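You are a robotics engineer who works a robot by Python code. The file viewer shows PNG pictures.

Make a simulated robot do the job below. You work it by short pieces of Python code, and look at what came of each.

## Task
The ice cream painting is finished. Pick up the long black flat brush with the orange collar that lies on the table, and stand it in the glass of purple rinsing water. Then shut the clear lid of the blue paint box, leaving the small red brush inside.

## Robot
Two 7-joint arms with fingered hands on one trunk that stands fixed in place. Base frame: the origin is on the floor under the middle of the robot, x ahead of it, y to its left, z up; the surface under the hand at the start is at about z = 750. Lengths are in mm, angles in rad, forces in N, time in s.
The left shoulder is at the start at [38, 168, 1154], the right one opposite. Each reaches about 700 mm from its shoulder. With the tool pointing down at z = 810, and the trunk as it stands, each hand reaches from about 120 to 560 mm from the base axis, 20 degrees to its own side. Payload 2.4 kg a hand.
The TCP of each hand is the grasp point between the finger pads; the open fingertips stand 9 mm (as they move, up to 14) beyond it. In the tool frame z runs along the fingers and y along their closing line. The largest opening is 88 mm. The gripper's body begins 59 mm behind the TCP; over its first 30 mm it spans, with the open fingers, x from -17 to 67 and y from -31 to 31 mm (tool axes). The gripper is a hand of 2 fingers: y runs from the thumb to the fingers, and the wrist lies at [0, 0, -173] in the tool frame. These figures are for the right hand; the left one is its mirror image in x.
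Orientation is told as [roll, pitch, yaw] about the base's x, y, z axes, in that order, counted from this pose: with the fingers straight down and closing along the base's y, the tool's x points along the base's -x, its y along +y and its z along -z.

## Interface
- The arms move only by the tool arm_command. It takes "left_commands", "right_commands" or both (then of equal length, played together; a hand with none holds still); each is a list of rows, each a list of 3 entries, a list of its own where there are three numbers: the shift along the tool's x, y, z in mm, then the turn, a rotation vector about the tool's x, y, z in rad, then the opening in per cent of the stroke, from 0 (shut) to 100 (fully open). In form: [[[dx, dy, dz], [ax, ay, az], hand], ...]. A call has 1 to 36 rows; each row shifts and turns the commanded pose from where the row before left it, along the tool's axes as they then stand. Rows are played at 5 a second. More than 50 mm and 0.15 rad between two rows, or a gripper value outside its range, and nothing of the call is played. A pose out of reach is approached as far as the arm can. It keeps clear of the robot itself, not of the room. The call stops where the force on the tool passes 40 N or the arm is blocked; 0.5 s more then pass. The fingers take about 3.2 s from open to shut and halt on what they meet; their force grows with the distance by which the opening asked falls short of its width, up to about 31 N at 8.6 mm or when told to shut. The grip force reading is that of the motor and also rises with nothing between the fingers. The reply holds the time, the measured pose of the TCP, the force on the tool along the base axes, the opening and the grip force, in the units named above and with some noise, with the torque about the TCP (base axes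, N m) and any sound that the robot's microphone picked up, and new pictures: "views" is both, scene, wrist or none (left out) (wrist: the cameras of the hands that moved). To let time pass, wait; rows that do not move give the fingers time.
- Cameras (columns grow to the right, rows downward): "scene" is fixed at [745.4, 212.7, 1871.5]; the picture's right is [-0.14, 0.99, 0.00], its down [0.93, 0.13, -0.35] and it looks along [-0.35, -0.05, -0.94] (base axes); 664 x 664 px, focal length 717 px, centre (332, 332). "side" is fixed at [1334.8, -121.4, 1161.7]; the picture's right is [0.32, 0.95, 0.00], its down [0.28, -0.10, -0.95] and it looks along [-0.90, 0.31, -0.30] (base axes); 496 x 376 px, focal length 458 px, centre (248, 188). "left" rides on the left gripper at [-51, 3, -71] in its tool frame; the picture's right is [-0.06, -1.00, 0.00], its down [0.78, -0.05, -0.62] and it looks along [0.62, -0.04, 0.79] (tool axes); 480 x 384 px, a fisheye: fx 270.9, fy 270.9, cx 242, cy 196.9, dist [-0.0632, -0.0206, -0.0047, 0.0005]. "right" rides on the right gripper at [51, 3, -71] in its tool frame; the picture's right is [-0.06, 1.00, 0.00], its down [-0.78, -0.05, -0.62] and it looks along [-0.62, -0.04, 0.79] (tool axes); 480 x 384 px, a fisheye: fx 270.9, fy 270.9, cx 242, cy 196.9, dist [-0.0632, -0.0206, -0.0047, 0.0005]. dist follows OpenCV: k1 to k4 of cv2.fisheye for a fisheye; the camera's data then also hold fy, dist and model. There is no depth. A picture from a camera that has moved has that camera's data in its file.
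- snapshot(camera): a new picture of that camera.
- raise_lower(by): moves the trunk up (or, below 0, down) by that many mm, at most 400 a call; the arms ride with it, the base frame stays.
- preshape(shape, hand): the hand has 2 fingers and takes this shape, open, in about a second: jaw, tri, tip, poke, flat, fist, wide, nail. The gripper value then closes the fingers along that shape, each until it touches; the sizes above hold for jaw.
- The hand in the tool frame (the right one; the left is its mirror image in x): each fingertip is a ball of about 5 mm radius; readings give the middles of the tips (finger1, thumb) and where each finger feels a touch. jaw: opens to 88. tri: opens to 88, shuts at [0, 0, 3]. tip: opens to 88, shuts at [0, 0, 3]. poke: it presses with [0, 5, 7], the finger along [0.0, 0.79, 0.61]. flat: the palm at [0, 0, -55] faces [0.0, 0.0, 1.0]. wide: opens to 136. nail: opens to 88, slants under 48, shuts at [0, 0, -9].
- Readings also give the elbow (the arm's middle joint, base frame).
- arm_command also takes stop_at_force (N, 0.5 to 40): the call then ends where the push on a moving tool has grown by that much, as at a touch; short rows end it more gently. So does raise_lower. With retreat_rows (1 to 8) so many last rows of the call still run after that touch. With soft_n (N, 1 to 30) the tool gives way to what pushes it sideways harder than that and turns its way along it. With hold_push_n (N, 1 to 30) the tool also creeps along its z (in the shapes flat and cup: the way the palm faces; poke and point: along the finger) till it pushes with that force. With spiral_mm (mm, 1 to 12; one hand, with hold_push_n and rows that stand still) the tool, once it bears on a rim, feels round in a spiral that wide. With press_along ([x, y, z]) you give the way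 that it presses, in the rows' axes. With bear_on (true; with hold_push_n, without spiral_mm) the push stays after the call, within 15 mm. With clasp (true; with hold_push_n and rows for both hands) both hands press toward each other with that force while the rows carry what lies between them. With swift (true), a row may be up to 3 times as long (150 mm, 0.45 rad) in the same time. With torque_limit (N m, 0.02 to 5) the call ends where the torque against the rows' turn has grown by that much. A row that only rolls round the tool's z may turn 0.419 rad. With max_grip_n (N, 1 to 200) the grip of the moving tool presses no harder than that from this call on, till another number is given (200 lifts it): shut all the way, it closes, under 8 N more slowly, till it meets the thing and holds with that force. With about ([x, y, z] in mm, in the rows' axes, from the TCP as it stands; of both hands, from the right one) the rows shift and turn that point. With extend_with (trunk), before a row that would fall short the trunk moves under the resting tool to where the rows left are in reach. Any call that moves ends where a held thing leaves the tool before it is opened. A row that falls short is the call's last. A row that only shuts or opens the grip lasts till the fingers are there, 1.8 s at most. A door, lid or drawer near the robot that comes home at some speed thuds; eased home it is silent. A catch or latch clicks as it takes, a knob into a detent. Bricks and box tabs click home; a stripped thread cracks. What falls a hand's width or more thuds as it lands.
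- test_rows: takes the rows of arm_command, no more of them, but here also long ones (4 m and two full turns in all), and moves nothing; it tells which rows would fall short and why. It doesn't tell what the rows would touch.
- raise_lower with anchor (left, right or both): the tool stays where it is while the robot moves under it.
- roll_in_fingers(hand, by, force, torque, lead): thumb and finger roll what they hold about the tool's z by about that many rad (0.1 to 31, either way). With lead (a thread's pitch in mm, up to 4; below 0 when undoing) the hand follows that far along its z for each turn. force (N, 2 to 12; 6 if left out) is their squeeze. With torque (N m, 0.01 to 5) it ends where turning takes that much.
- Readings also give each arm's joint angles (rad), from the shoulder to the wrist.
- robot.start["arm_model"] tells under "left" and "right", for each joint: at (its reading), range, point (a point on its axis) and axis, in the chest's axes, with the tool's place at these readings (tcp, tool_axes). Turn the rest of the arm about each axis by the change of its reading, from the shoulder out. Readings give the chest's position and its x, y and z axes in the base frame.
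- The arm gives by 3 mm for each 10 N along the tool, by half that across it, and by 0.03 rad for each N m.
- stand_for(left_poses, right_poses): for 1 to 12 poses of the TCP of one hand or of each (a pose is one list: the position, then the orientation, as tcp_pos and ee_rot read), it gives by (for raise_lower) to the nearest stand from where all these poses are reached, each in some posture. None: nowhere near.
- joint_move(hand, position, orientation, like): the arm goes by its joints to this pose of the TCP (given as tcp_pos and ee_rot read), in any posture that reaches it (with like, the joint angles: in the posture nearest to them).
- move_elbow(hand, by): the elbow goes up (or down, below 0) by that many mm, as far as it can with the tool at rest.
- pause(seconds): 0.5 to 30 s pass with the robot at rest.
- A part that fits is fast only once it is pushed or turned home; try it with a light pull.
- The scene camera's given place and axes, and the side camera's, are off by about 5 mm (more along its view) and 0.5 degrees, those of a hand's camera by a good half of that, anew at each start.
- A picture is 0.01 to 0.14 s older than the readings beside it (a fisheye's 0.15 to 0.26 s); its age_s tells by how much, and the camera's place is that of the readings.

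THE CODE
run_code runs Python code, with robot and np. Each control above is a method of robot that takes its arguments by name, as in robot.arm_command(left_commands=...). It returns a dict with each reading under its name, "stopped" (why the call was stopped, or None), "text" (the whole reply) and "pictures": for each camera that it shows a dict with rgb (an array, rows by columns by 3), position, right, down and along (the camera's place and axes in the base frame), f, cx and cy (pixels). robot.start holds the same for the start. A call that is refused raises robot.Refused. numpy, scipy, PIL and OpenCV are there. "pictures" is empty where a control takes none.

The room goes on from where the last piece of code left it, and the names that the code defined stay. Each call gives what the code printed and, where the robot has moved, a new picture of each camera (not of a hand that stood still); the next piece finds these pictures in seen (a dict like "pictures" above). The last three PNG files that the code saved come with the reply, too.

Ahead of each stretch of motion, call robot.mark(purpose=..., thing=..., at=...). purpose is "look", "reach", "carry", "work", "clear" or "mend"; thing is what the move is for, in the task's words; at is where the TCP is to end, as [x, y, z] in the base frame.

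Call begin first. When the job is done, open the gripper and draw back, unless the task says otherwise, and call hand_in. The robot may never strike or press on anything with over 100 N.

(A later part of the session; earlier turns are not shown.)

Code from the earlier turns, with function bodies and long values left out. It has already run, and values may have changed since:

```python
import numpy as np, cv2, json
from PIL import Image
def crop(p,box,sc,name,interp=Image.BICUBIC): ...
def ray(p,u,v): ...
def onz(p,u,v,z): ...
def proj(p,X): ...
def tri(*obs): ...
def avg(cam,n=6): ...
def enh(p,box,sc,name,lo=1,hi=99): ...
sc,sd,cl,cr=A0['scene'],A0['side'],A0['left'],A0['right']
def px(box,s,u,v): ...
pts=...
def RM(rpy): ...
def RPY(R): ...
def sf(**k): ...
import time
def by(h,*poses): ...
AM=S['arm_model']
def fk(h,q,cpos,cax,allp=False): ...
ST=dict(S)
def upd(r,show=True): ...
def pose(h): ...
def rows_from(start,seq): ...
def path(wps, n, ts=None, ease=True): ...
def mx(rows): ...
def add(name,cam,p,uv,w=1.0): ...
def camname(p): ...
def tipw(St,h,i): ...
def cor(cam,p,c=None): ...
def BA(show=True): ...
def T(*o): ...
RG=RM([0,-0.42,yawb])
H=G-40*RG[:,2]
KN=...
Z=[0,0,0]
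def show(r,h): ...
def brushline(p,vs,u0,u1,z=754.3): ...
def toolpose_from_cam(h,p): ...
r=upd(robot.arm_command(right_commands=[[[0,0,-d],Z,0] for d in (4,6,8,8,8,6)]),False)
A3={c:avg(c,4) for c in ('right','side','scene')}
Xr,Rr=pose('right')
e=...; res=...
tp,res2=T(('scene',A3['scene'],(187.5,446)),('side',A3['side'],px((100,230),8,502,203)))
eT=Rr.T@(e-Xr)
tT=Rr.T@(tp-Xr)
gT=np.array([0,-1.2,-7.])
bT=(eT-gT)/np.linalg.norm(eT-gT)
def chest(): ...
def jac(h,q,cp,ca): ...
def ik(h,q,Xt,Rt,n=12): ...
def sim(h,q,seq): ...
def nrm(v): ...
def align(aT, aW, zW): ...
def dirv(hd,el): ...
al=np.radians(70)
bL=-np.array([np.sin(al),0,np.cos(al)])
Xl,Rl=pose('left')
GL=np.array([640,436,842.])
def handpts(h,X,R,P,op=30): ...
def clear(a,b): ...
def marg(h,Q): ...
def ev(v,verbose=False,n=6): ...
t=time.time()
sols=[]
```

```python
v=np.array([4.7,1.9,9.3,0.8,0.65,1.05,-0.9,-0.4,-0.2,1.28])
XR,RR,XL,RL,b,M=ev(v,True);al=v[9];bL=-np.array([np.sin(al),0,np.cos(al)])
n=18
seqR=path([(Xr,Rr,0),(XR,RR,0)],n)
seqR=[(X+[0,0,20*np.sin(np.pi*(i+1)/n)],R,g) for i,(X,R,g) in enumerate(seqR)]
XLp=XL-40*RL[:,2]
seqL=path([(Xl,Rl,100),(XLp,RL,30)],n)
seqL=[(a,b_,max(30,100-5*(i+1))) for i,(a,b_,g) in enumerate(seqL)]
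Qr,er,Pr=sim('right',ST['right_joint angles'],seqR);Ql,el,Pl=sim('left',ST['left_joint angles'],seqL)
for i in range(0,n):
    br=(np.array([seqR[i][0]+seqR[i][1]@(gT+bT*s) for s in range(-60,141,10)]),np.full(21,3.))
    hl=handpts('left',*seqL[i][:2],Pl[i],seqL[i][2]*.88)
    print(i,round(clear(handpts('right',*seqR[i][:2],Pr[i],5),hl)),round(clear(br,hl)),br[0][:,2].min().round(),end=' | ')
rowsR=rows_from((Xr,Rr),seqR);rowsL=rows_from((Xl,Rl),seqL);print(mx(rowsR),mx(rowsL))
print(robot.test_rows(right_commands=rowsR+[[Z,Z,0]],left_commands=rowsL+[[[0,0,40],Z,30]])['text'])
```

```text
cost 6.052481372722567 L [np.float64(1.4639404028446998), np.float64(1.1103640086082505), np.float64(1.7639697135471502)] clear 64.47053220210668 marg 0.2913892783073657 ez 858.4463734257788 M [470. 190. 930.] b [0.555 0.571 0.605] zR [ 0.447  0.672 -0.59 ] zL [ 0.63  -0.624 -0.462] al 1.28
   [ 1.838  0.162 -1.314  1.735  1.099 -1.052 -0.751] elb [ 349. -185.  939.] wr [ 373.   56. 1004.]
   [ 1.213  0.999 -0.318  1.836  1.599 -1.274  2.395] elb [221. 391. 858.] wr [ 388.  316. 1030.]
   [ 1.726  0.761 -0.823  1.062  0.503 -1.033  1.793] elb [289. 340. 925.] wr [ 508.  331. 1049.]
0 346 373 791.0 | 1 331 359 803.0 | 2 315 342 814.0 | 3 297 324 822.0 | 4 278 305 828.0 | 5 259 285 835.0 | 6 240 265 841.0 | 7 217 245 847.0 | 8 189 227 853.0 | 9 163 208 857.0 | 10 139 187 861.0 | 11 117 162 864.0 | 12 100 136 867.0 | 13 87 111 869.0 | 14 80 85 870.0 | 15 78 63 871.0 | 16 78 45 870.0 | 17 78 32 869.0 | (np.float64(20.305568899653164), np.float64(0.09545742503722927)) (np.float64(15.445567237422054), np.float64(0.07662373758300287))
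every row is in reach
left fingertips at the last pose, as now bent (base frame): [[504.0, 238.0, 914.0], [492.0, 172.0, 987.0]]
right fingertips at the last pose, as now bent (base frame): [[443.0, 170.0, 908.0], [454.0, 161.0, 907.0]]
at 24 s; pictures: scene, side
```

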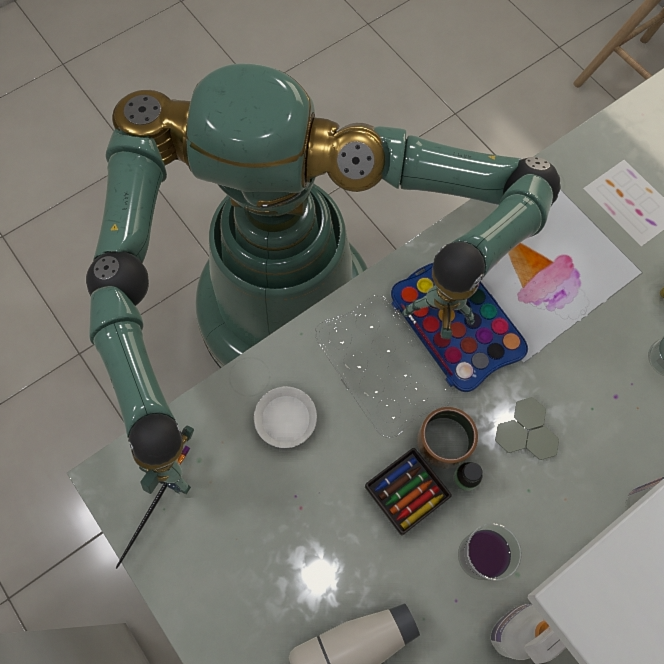

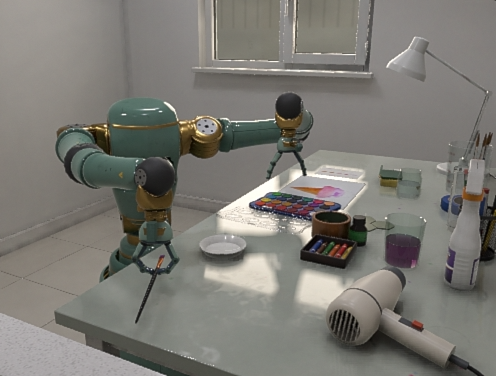

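```python
q0=[1.688,0.148,-1.127,1.845,1.578,-2.007,0.101]
Q,e_,P=sim('right',q0,path([(np.array([353.1,45.2,834.7]),RM([0,0,0]),0),(H,RG,0)],14));print(Q[-1],P[-1,3],'actual [1.857, 0.168, -1.538, 0.991, 1.213, -1.466, -0.396] [347.4, -183.7, 937.4]')
# lowest possible left elbow along the path (whole swivel circle)
for i in (5,9,13,17):
    sh,elb,wr=Pl[i,1],Pl[i,3],Pl[i,5];a=nrm(wr-sh);c=sh+a*((elb-sh)@a);rad=np.linalg.norm(elb-c)
    dnv=nrm(np.array([0,0,-1.])+a*a[2]);print(i,elb.round(),(c+rad*dnv).round())
```

```text
[ 1.753  0.142 -1.323  0.971  1.014 -1.563 -0.454] [ 350.216 -179.595  915.871] actual [1.857, 0.168, -1.538, 0.991, 1.213, -1.466, -0.396] [347.4, -183.7, 937.4]
5 [131. 434. 914.] [279. 313. 807.]
9 [157. 427. 899.] [283. 313. 817.]
13 [181. 417. 883.] [288. 306. 817.]
17 [199. 406. 871.] [291. 297. 812.]
at 24 s; pictures: none, as the robot has not moved
```

```python
robot.mark(purpose='reach',thing='long black flat brush with the orange collar',at=XL.tolist())
r=upd(robot.preshape(shape='nail',hand='left'),False)
robot.mark(purpose='carry',thing='long black flat brush with the orange collar',at=XR.tolist())
r=upd(robot.arm_command(right_commands=rowsR,left_commands=rowsL))
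A4={c:avg(c,6) for c in ('right','left','side','scene')};ST4=dict(ST)
crop(A4['scene'],(230,310,430,510),5,'a.png')
crop(A4['side'],(200,100,360,230),6,'b.png')
crop(A4['left'],(120,0,400,384),3,'c.png')
```

```text
time_s: 29.6
left_tcp_pos: [470.4, 231.9, 969.2]
left_ee_rot: [-1.01, -0.515, 0.489]
left_wrist_force: [-0.1, 0.4, -0.2]
left_moment: [0.0, 0.0, 0.02]
left_gripper_width: 25.9
left_grip_force: 0.1
left_shape: nail
left_fingertips: [[0.4, 18.5, -9.2], [-0.1, -19.2, -9.3]]
left_joint angles: [1.19, 1.093, -0.216, 1.869, 1.702, -1.328, 2.395]
left_elbow: [199.8, 401.8, 866.4]
right_tcp_pos: [453.2, 173.1, 902.8]
right_ee_rot: [0.182, -0.925, 0.756]
right_wrist_force: [0.0, -0.9, 0.4]
right_moment: [0.01, 0.0, -0.02]
right_gripper_width: 3.4
right_grip_force: 3.5
right_shape: nail
right_fingertips: [[0.4, 5.9, -8.4], [0.0, -8.4, -8.7]]
right_touch: [[-1.2, 1.8, -5.8], [-1.1, -4.0, -5.6]]
right_joint angles: [1.84, 0.162, -1.306, 1.728, 1.103, -1.059, -0.757]
right_elbow: [344.6, -185.1, 942.0]
left joints allow a turn about the tool's z of: [5.411, -0.524]
right joints allow a turn about the tool's z of: [4.363, -2.443]
trunk travel left (down, up): [-154.0, 696.0]
chest position: [60.0, 1.5, 925.0]
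chest axes: [[0.9736, -0.0004, -0.2283], [0.0, 1.0, -0.0016], [0.2283, 0.0015, 0.9736]]
at 30 s; pictures: scene, right, left, side, a.png, b.png, c.png
```

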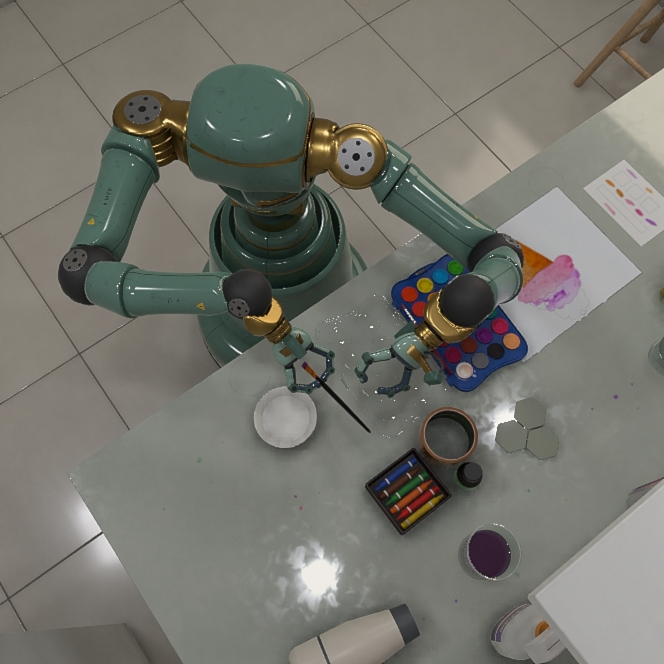

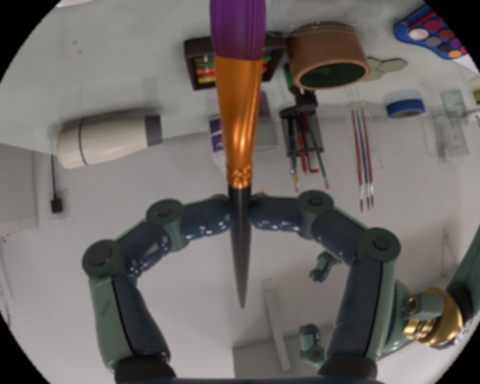

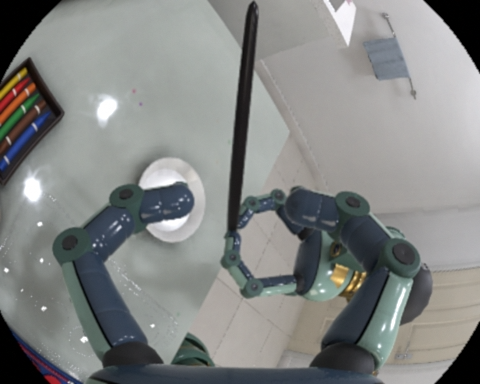

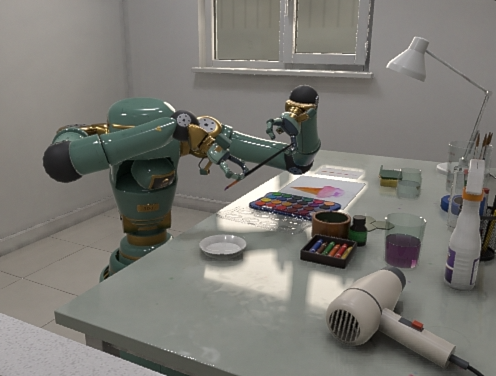

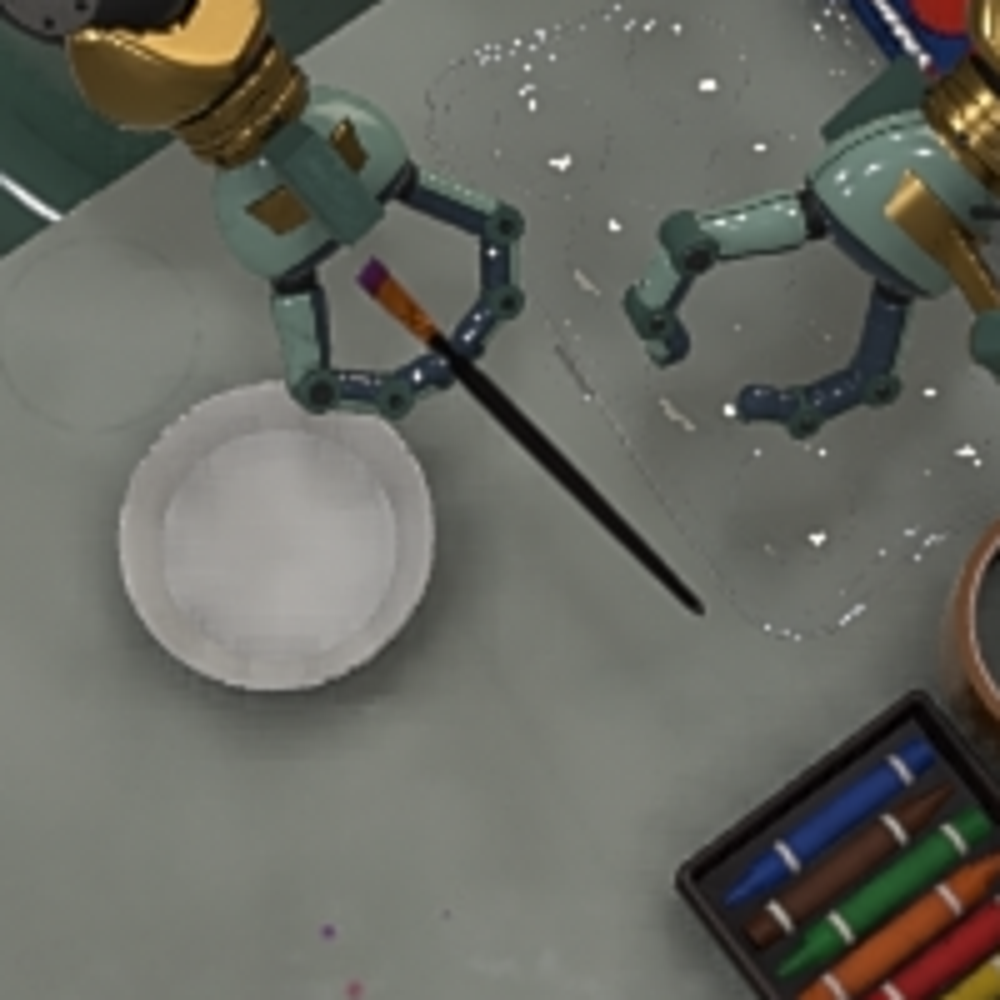

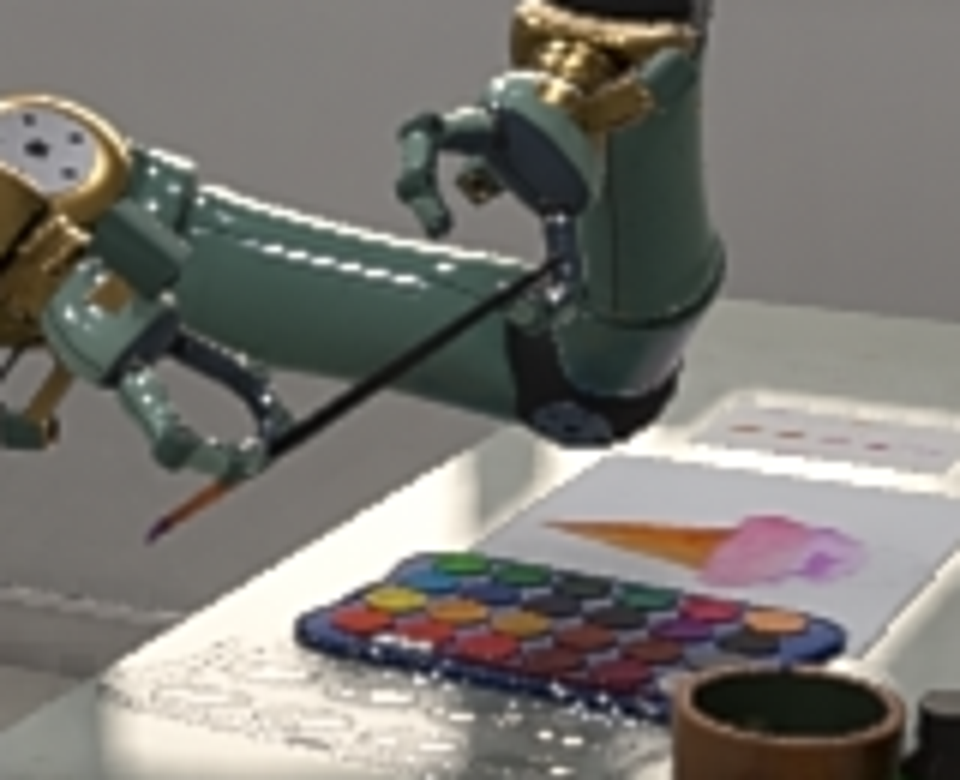

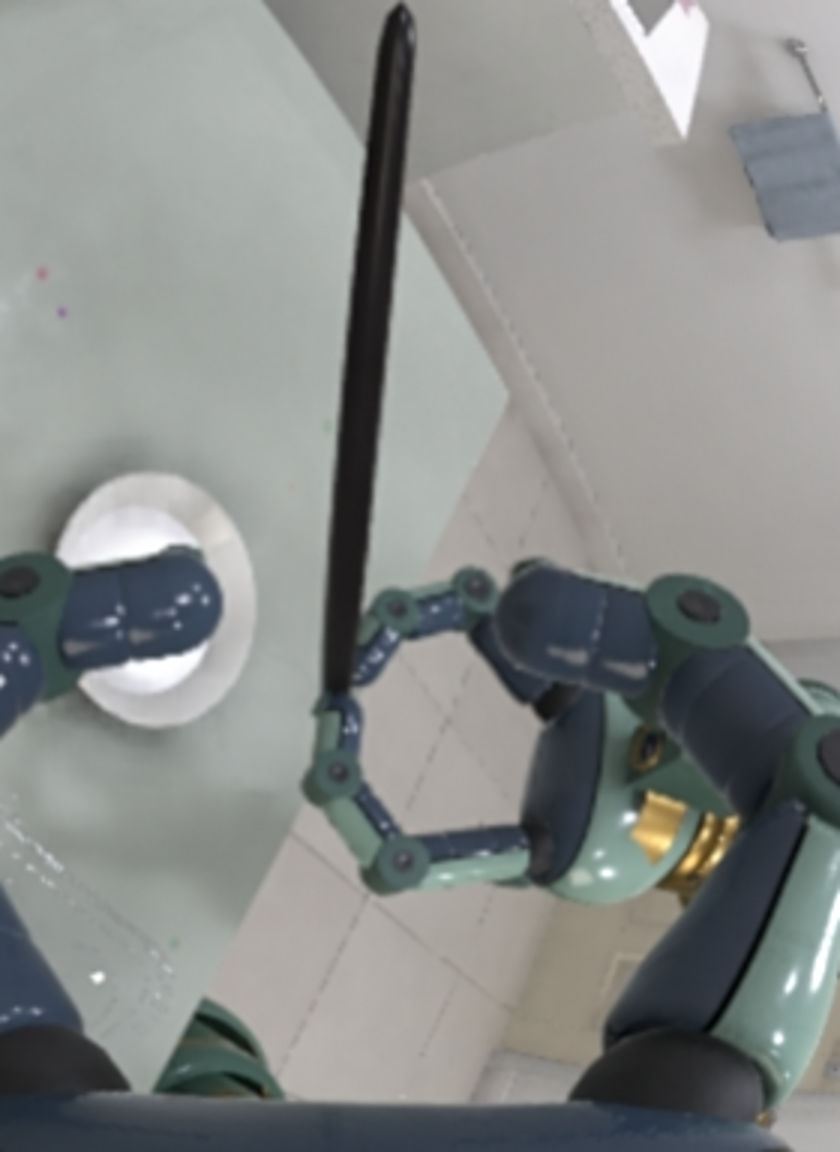

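```python
a_=lambda u,v:px((230,310),5,u,v);b_=lambda u,v:px((200,100),6,u,v);c_=lambda u,v:px((120,0),3,u,v)
add('end4','scene',A4['scene'],a_(704,613));add('end4','side',A4['side'],b_(560,260),0.5);add('end4','left',A4['left'],c_(402,3),0.5);add('end4','right',A4['right'],(242.5,309),0.7)
add('tip4','scene',A4['scene'],a_(365,263));add('tip4','side',A4['side'],b_(147,542))
add('col4','scene',A4['scene'],a_(434,339));add('col4','side',A4['side'],b_(227,483),0.6);add('col4','right',A4['right'],(240,185),0.3)
add('sp_p','scene',A4['scene'],a_(328,932));add('sp_p','left',A4['left'],c_(62,312));add('sp_p','right',cr,px((100,0),3,624,567))
add('sp_r','scene',A4['scene'],a_(354,990));add('sp_r','left',A4['left'],c_(42,273));add('sp_r','right',cr,px((100,0),3,639,587))
add('greenspot','left',A4['left'],c_(327,426));add('corner','left',A4['left'],c_(510,395),0.5);add('gs2','left',A4['left'],c_(175,942))
KN+=[('scene',A4['scene'],a_(671,346),tipw(ST4,'left',1),0.5),('scene',A4['scene'],a_(756,403),tipw(ST4,'left',0),0.5),
('side',A4['side'],b_(436,219),tipw(ST4,'left',1),0.5),
('left',A4['left'],c_(177,601),tipw(ST4,'left',0),0.3),('left',A4['left'],c_(547,618),tipw(ST4,'left',1),0.3),
('scene',A4['scene'],a_(437,373),tipw(ST4,'right',1),0.3),('scene',A4['scene'],a_(468,342),tipw(ST4,'right',0),0.3)]
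PT=BA()
Xl4,Rl4=XLp,RL
print(np.linalg.norm(PT['end4']-PT['tip4']))
for k in('tip4','col4','end4'): print(k,'inL',Rl4.T@(PT[k]-Xl4),'inR',RR.T@(PT[k]-XR))
gR=XR+RR@np.array([0,-1.2,-6]);print('gR inL',Rl4.T@(gR-Xl4))
print('rim',T(('scene',sc,pts['glassrim'][0][1:]),('side',sd,pts['glassrim'][1][1:])))
print('thumb',Rl4.T@(T(('scene',A4['scene'],a_(671,346)),('side',A4['side'],b_(436,219)))[0]-Xl4))
p=cor('left',A4['left'])
for uv in (c_(177,601),c_(547,618),c_(358,420),c_(350,520)):
    o,d=ray(p,*uv);o=Rl4.T@(o-Xl4);d=Rl4.T@d;print(o,o+d*(-o[0]/d[0]))
```

```text
rms 0.8271282558981847 4.931442718584412
scene [ 2.728 -9.2   -2.909] [ 0.156  0.382 -0.401]
side [-0.725 -7.234 -0.064] [-0.084 -0.285 -0.297]
left [-0.105  0.214  0.296] [0.202 0.327 0.341]
right [-1.078 -2.603  3.776] [-0.006 -0.124 -0.207]
tip [556.8   -23.576 754.405]
collar_end [602.978 -38.94  756.985]
end [744.642 -89.299 754.092]
corner [ 609.777 -210.933  749.723]
greenspot [558.625 -12.611 750.364]
cap [525.785 405.102 811.494]
ro [230.444 284.593 758.83 ]
wh [352.473 388.265 757.971]
ye [209.691 309.242 758.883]
gr [167.646 358.513 758.171]
pe [290.099 462.185 758.125]
pi [265.338 441.881 757.229]
oc [258.385 350.796 758.527]
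gy [331.638 413.154 758.121]
pu [286.233 416.798 757.516]
cy [188.561 333.758 758.647]
gs2 [324.954 113.293 751.185]
os [588.831  13.2   750.443]
end4 [530.231 241.246 988.498]
tip4 [411.822 133.45  865.042]
col4 [442.33  158.75  900.024]
sp_p [591.468 146.648 750.673]
sp_r [607.615 157.454 750.584]
202.1924735600234
tip4 inL [138.168   3.32   72.133] inR [ 62.185   1.798 -21.707]
col4 inL [87.138 -1.995 59.396] inR [ 10.473  -2.705 -11.701]
end4 inL [-57.743  -1.843  22.393] inR [-132.629  -11.114   30.854]
gR inL [76.314  0.935 55.071]
rim (array([639.532, 436.538, 844.692]), [0.7, 0.7])
thumb [  1.468 -20.485 -10.059]
[-48.453   2.015 -72.319] [  0.     16.737 -13.189]
[-48.453   2.015 -72.319] [  0.    -18.873 -13.315]
[-48.453   2.015 -72.319] [ 0.    -0.45  27.195]
[-48.453   2.015 -72.319] [0.    0.359 2.111]
at 30 s; pictures: none, as the robot has not moved
```

```python
dL=np.array([3.5,0.3,46.8]);XL5=XLp+RL@dL
robot.mark(purpose='reach',thing='long black flat brush with the orange collar',at=XL5.tolist())
w=np.array([.18,.28,.27,.18,.09])
r=upd(robot.arm_command(left_commands=[[(dL*a).tolist(),Z,g] for a,g in zip(w,(30,25,20,20,20))]))
A5={c:avg(c,6) for c in ('right','left','side','scene')};ST5=dict(ST)
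crop(A5['scene'],(310,350,410,450),10,'a.png')
crop(A5['side'],(230,115,310,185),12,'b.png')
crop(A5['right'],(180,200,340,384),5,'c.png')
```

```text
time_s: 30.9
left_tcp_pos: [498.3, 202.7, 946.5]
left_ee_rot: [-1.01, -0.515, 0.489]
left_wrist_force: [0.2, 0.1, -0.4]
left_moment: [0.03, -0.01, -0.01]
left_gripper_width: 16.5
left_grip_force: 0.2
left_shape: nail
left_fingertips: [[-0.2, 13.0, -8.3], [0.7, -13.6, -9.5]]
left_joint angles: [1.211, 0.984, -0.319, 1.859, 1.573, -1.274, 2.423]
left_elbow: [220.6, 388.3, 854.6]
right_tcp_pos: [453.2, 173.1, 902.7]
right_ee_rot: [0.184, -0.926, 0.753]
right_wrist_force: [-0.3, 0.3, 0.3]
right_moment: [-0.04, 0.02, 0.0]
right_gripper_width: 3.4
right_grip_force: 3.3
right_shape: nail
right_fingertips: [[0.4, 5.9, -8.4], [0.0, -8.4, -8.7]]
right_touch: [[-0.8, 1.7, -6.1], [-0.7, -3.7, -6.0]]
right_joint angles: [1.84, 0.162, -1.306, 1.728, 1.101, -1.059, -0.756]
right_elbow: [344.6, -185.1, 942.0]
left joints allow a turn about the tool's z of: [5.411, -0.524]
trunk travel left (down, up): [-154.0, 696.0]
chest position: [60.2, 1.3, 924.9]
chest axes: [[0.9735, -0.0003, -0.2285], [0.0, 1.0, -0.0014], [0.2285, 0.0014, 0.9735]]
at 31 s; pictures: scene, left, side, a.png, b.png, c.png
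```

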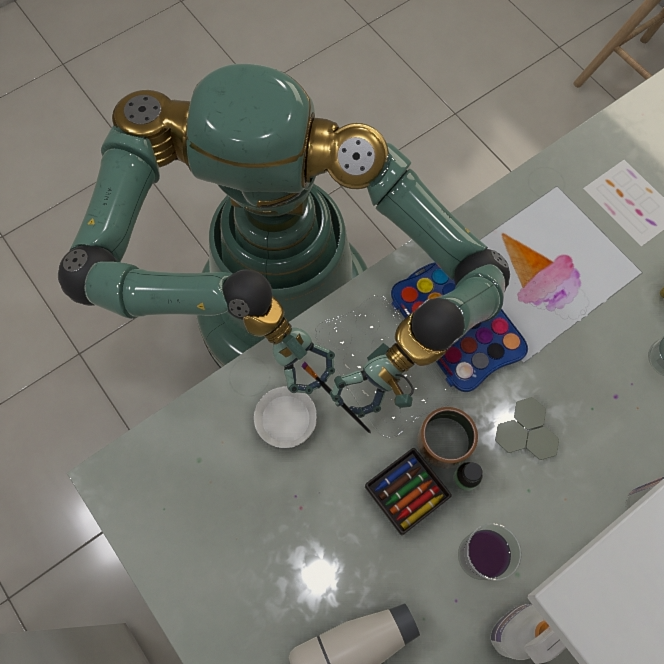

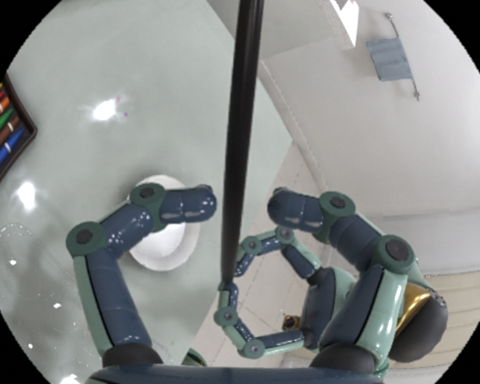

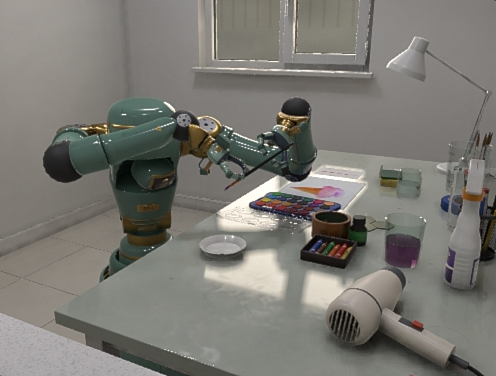

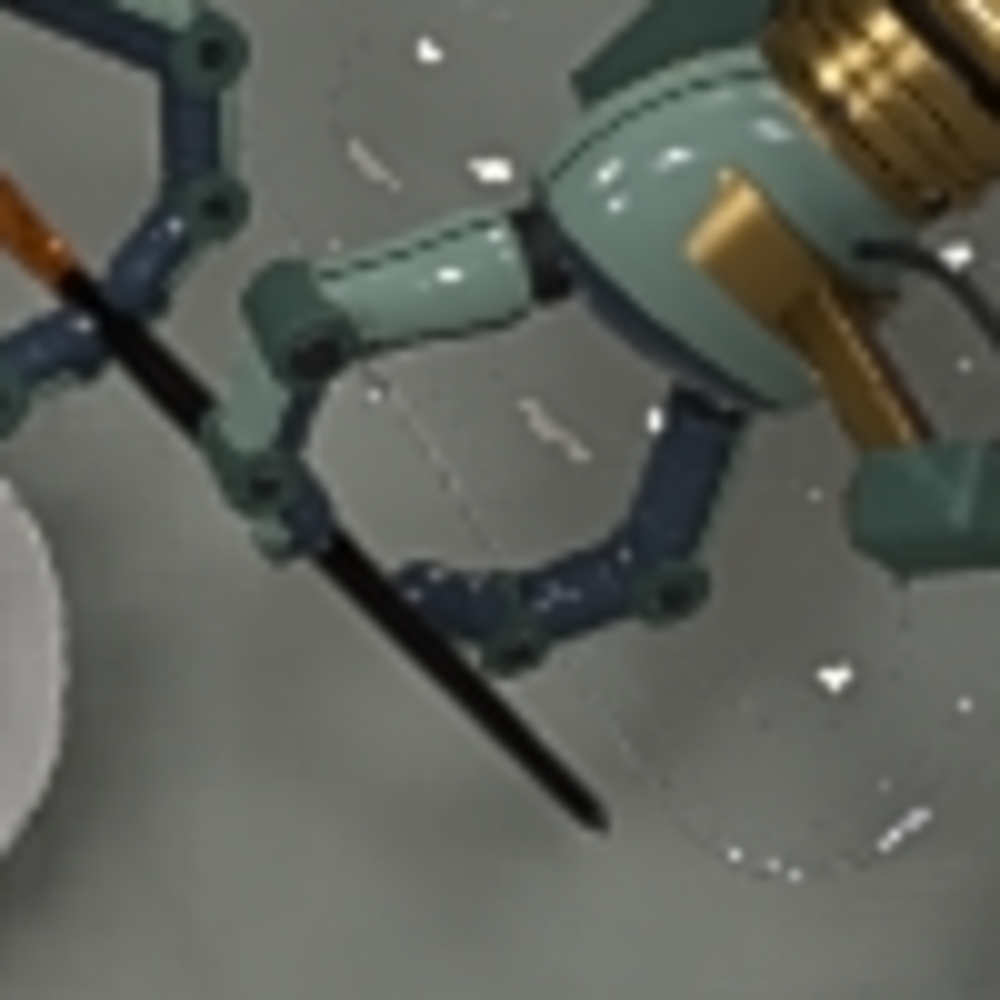

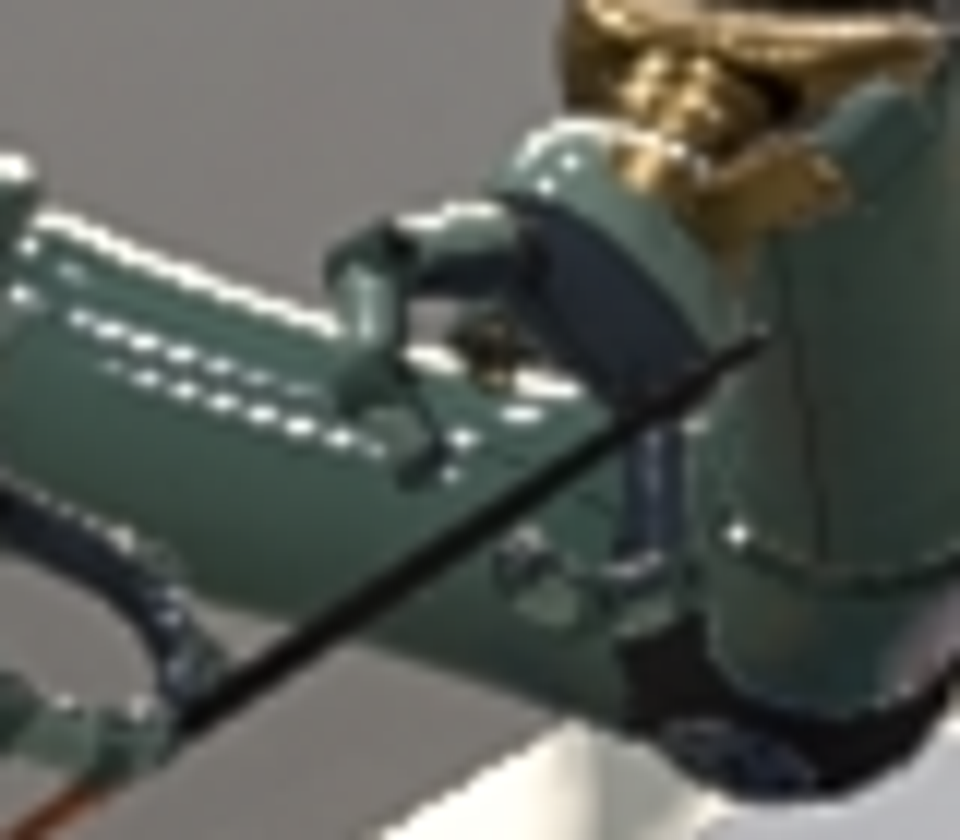

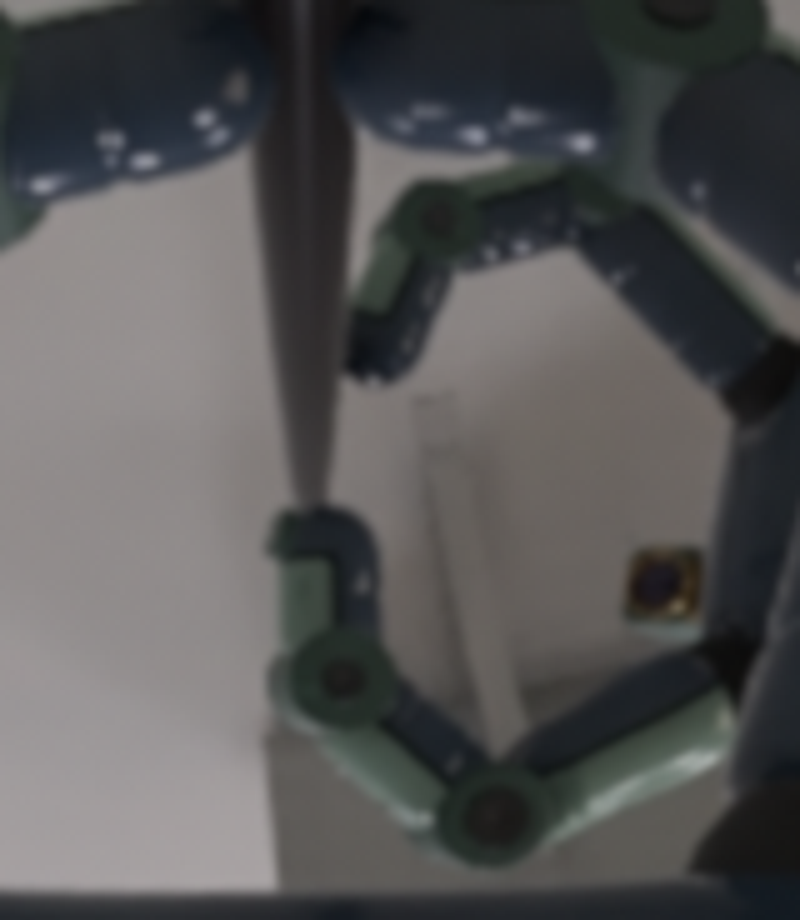

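```python
a5=lambda u,v:np.array(px((310,350),10,u,v));b5=lambda u,v:np.array(px((230,115),12,u,v));c5=lambda u,v:np.array(px((180,200),5,u,v))
views=[('scene',a5(305,525),a5(420,595),a5(120,333),a5(600,822),1.3),('side',b5(420,455),b5(522,558),b5(195,718),b5(762,342),2),
('right',c5(385,345),c5(330,550),c5(304,160),c5(311,490),0.6),('left',np.array([284.5,207.5]),np.array([200.5,203.5]),np.array([236.3,170]),np.array([230.8,240]),0.4)]
mid=XL5+RL@np.array([0.2,-0.3,-8.9]);Am=[];bm=[]
for c,t0,t1,l0,l1,sg in views:
    p=cor(c,A5[c]);o,d0=ray(p,*l0);_,d1=ray(p,*l1);nn=nrm(np.cross(d0,d1))
    ds=[]
    for t_,i in((t0,1),(t1,0)):
        W=XL5+RL@np.array(ST5['left_fingertips'][i]);ds.append(nn@ray(p,*t_)[1]*np.linalg.norm(W-o))
    if c=='right':
        ds=[nn@ray(p,*t_)[1]*np.linalg.norm(XL5+RL@np.array(ST5['left_fingertips'][i])-o) for t_,i in((t0,0),(t1,1))]
    nt=RL.T@nn;print(c,nt,ds)
    Am.append(nt[1:]/sg);bm.append(-np.mean(ds)/sg)
off=np.linalg.lstsq(np.array(Am),np.array(bm),rcond=None)[0];print(off,np.array(Am)@off-bm)
crop(A5['left'],(160,130,320,290),6,'a.png')
```

```text
scene [-0.244 -0.167  0.955] [np.float64(0.3259025746470024), np.float64(-4.0960536298822685)]
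side [-0.089  0.94   0.33 ] [np.float64(-15.897575710360611), np.float64(8.001761812277586)]
right [-0.239 -0.244  0.94 ] [np.float64(-8.437565707625469), np.float64(-1.807750516815236)]
left [-0.018  0.999  0.033] [np.float64(-15.593823462051205), np.float64(10.061830265178333)]
[2.558 5.444] [ 2.22   0.127 -1.051 -0.08 ]
at 31 s; pictures: a.png
```

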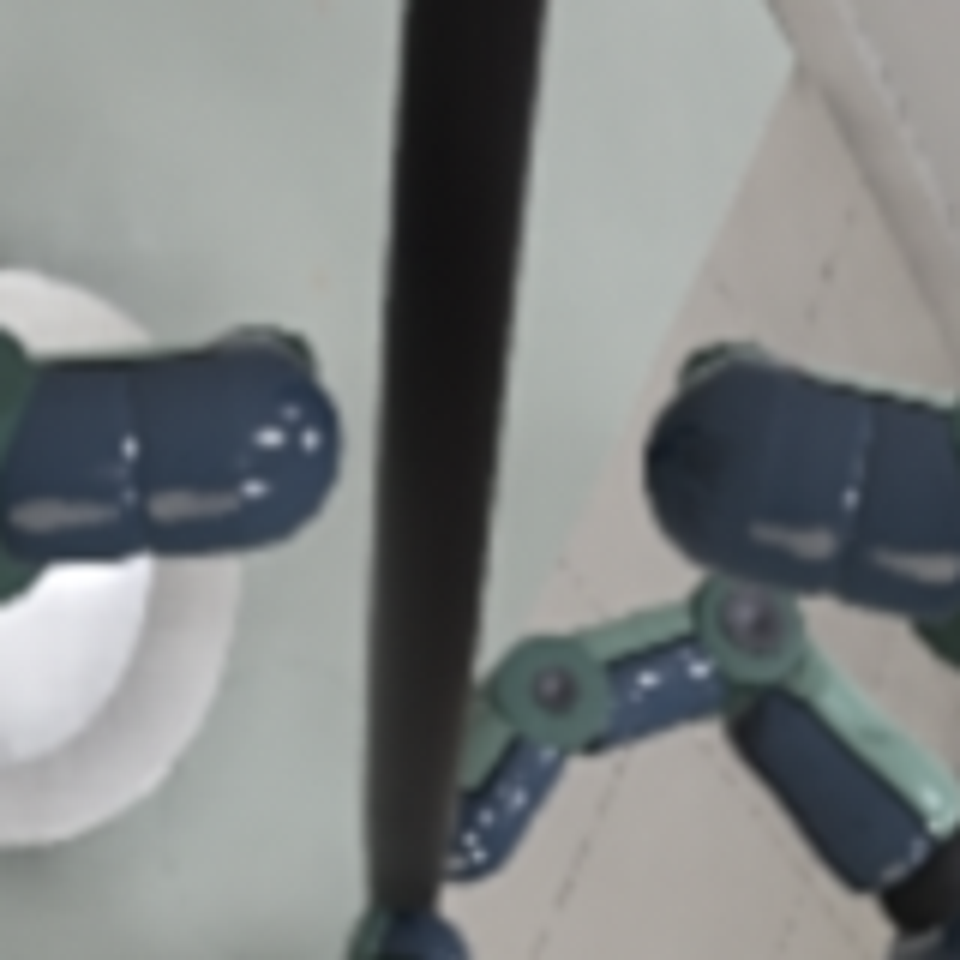

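```python
d2=np.array([0,2.7,5.0]);XL6=XL5+RL@d2
robot.mark(purpose='reach',thing='long black flat brush with the orange collar',at=XL6.tolist())
r=upd(robot.arm_command(left_commands=[[d2.tolist(),Z,20],[Z,Z,20],[Z,Z,0],[Z,Z,0],[Z,Z,0]],max_grip_n=6))
A6={c:avg(c,4) for c in ('right','left','side','scene')}
crop(A6['scene'],(310,350,410,450),10,'a.png')
crop(A6['left'],(160,130,320,290),6,'b.png')
crop(A6['right'],(180,200,340,384),5,'c.png')
```

```text
time_s: 33.0
left_tcp_pos: [500.2, 199.5, 943.2]
left_ee_rot: [-1.01, -0.515, 0.489]
left_wrist_force: [-0.3, -0.5, -0.2]
left_mean force: [0.09, -0.15, -0.15]
left_moment: [0.01, -0.02, 0.03]
left_gripper_width: 0.0
left_grip_force: 5.9
left_shape: nail
left_fingertips: [[-0.3, 2.8, -9.9], [0.1, -5.1, -9.8]]
left_joint angles: [1.204, 0.976, -0.326, 1.852, 1.564, -1.265, 2.412]
left_elbow: [223.8, 389.8, 852.7]
right_tcp_pos: [453.1, 173.1, 902.7]
right_ee_rot: [0.182, -0.925, 0.752]
right_wrist_force: [0.4, 0.1, 0.0]
right_mean force: [0.15, -0.23, -0.01]
right_moment: [0.03, 0.02, 0.02]
right_gripper_width: 3.1
right_grip_force: 3.1
right_shape: nail
right_fingertips: [[0.4, 5.9, -8.4], [0.0, -8.4, -8.7]]
right_touch: [[-0.9, 2.4, -5.6], [0.4, -4.3, -6.8]]
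right_joint angles: [1.84, 0.162, -1.306, 1.728, 1.103, -1.059, -0.757]
right_elbow: [344.6, -185.1, 942.0]
left joints allow a turn about the tool's z of: [5.411, -0.524]
trunk travel left (down, up): [-154.0, 696.0]
chest position: [60.1, 1.3, 924.9]
chest axes: [[0.9735, -0.0003, -0.2285], [0.0, 1.0, -0.0015], [0.2285, 0.0014, 0.9735]]
at 33 s; pictures: scene, left, side, a.png, b.png, c.png
```

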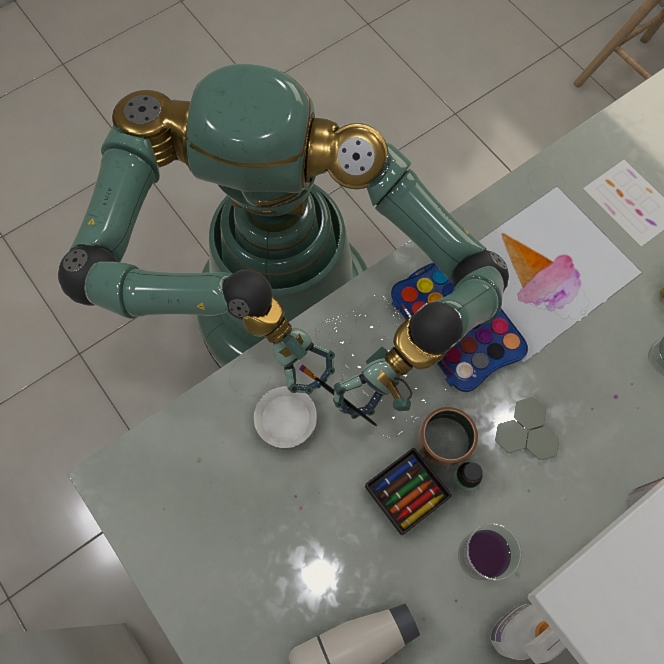

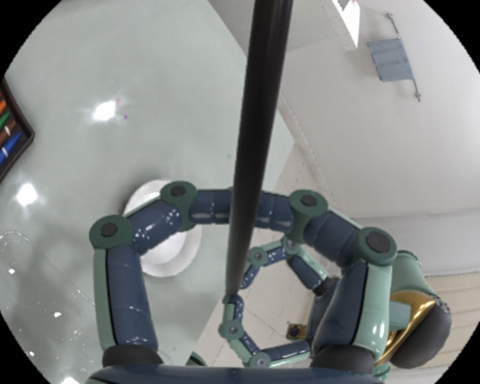

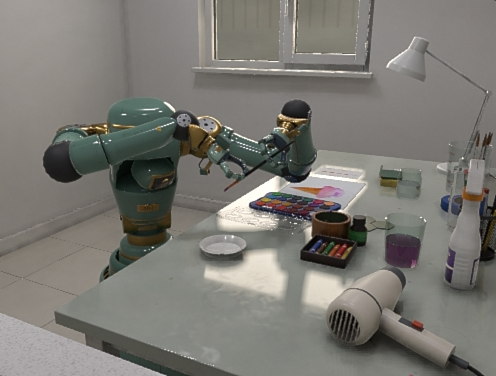

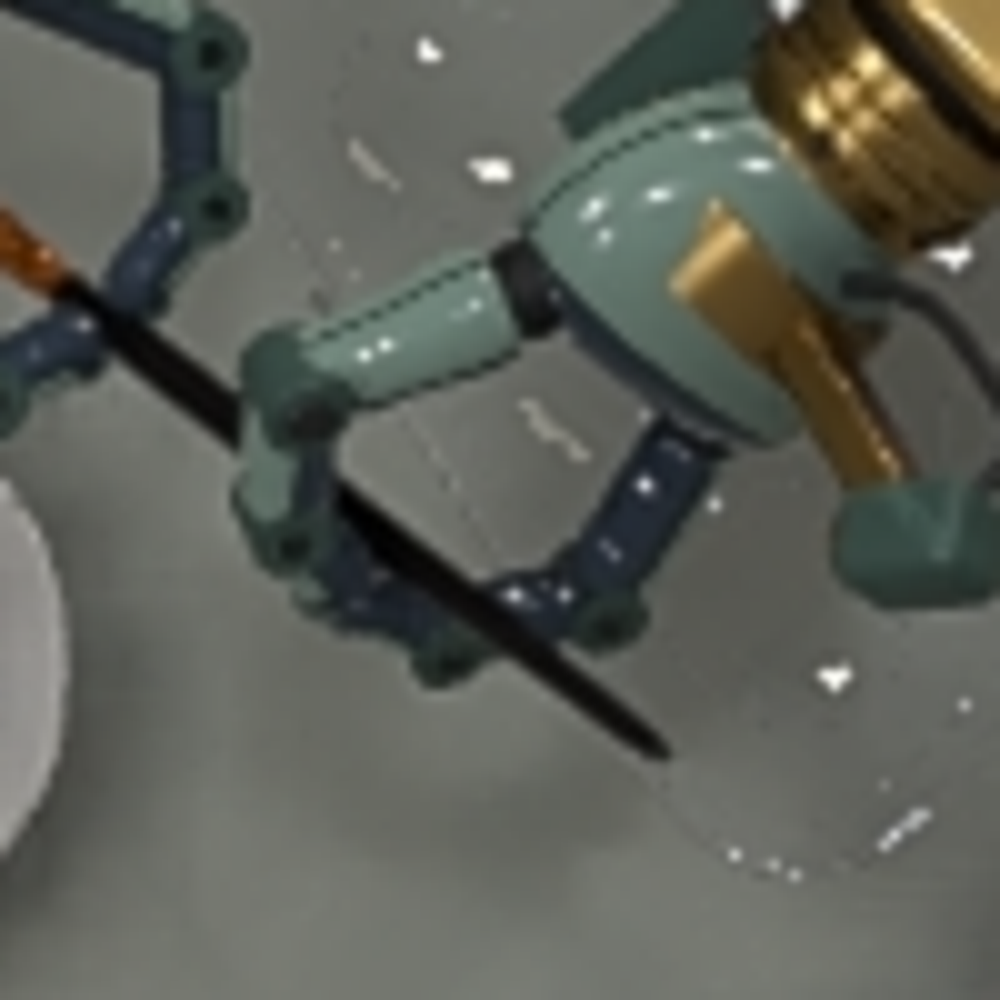

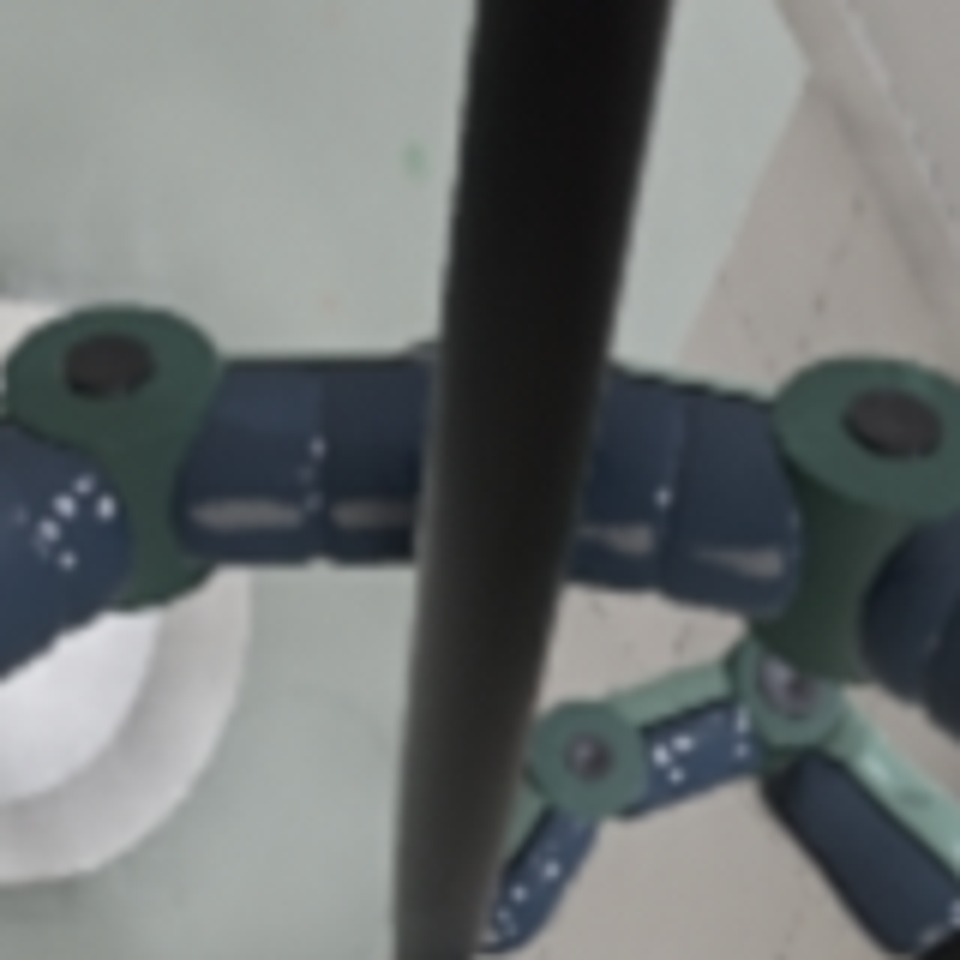

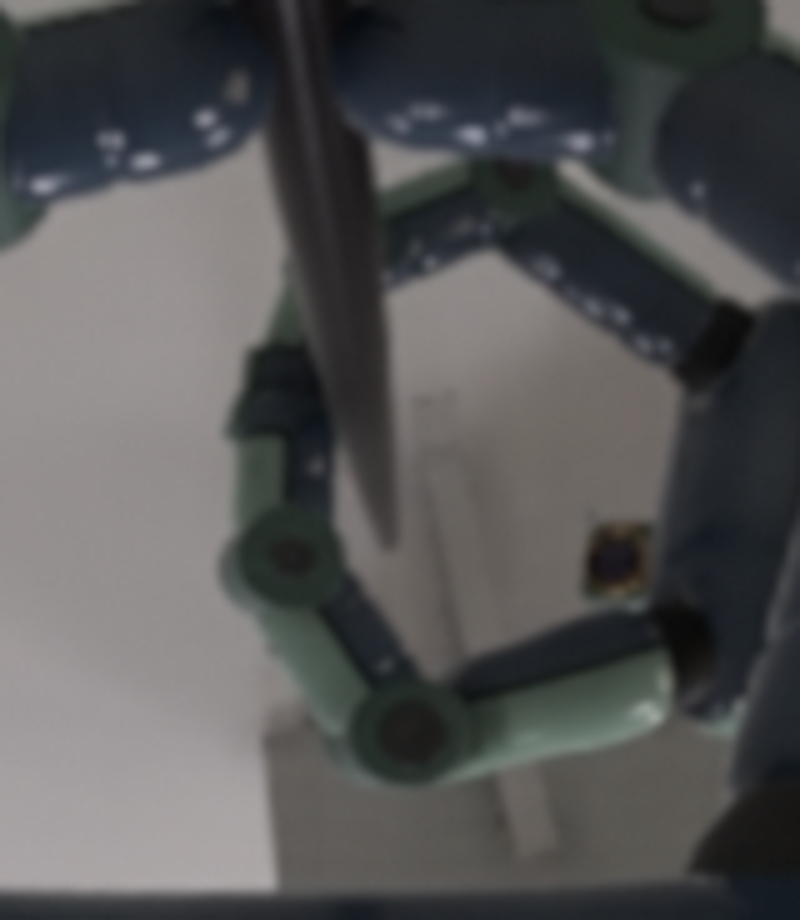

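```python
d3=np.array([2.0,0,-8.5]);XL7=XL6+RL@d3
robot.mark(purpose='mend',thing='long black flat brush with the orange collar',at=XL7.tolist())
r=upd(robot.arm_command(left_commands=[[Z,Z,16],[(d3/2).tolist(),Z,16],[(d3/2).tolist(),Z,16]]))
A7={c:avg(c,8) for c in ('right','left','side','scene')};ST7=dict(ST)
crop(A7['scene'],(310,350,410,450),10,'a.png')
crop(A7['left'],(160,130,320,290),6,'b.png')
def gam(p,box,sc,g=0.55):
    a=np.asarray(p['rgb'],float)[box[1]:box[3],box[0]:box[2]];a=(np.clip((a-a.min())/(a.max()-a.min()),0,1)**g)*255
    return np.clip(cv2.resize(a,None,fx=sc,fy=sc,interpolation=cv2.INTER_CUBIC),0,255).astype(np.uint8)
Image.fromarray(np.hstack([gam(A['right'],(220,230,280,330),8) for A in (A5,A6,A7)])).save('c.png')
```

```text
time_s: 34.6
left_tcp_pos: [493.8, 204.8, 945.6]
left_ee_rot: [-1.01, -0.515, 0.489]
left_wrist_force: [-0.4, 0.4, 0.0]
left_moment: [-0.01, -0.03, -0.06]
left_gripper_width: 14.0
left_grip_force: 0.1
left_shape: nail
left_fingertips: [[-0.2, 13.5, -9.8], [-0.1, -12.8, -8.8]]
left_joint angles: [1.19, 1.002, -0.304, 1.869, 1.587, -1.271, 2.416]
left_elbow: [214.0, 391.8, 853.5]
right_tcp_pos: [453.0, 173.2, 902.8]
right_ee_rot: [0.182, -0.925, 0.752]
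right_wrist_force: [-0.1, 0.3, 0.0]
right_moment: [-0.01, -0.06, 0.0]
right_gripper_width: 2.5
right_grip_force: 2.9
right_shape: nail
right_fingertips: [[-0.3, 5.9, -7.3], [0.0, -8.4, -8.7]]
right_touch: [[-0.9, 1.9, -5.9], [-2.4, -4.4, -6.3]]
right_joint angles: [1.84, 0.162, -1.306, 1.728, 1.103, -1.059, -0.757]
right_elbow: [344.6, -185.1, 942.0]
left joints allow a turn about the tool's z of: [5.411, -0.524]
trunk travel left (down, up): [-154.0, 696.0]
chest position: [60.0, 1.4, 925.0]
chest axes: [[0.9736, -0.0004, -0.2284], [0.0, 1.0, -0.0015], [0.2284, 0.0015, 0.9736]]
at 35 s; pictures: scene, left, side, a.png, b.png, c.png
```

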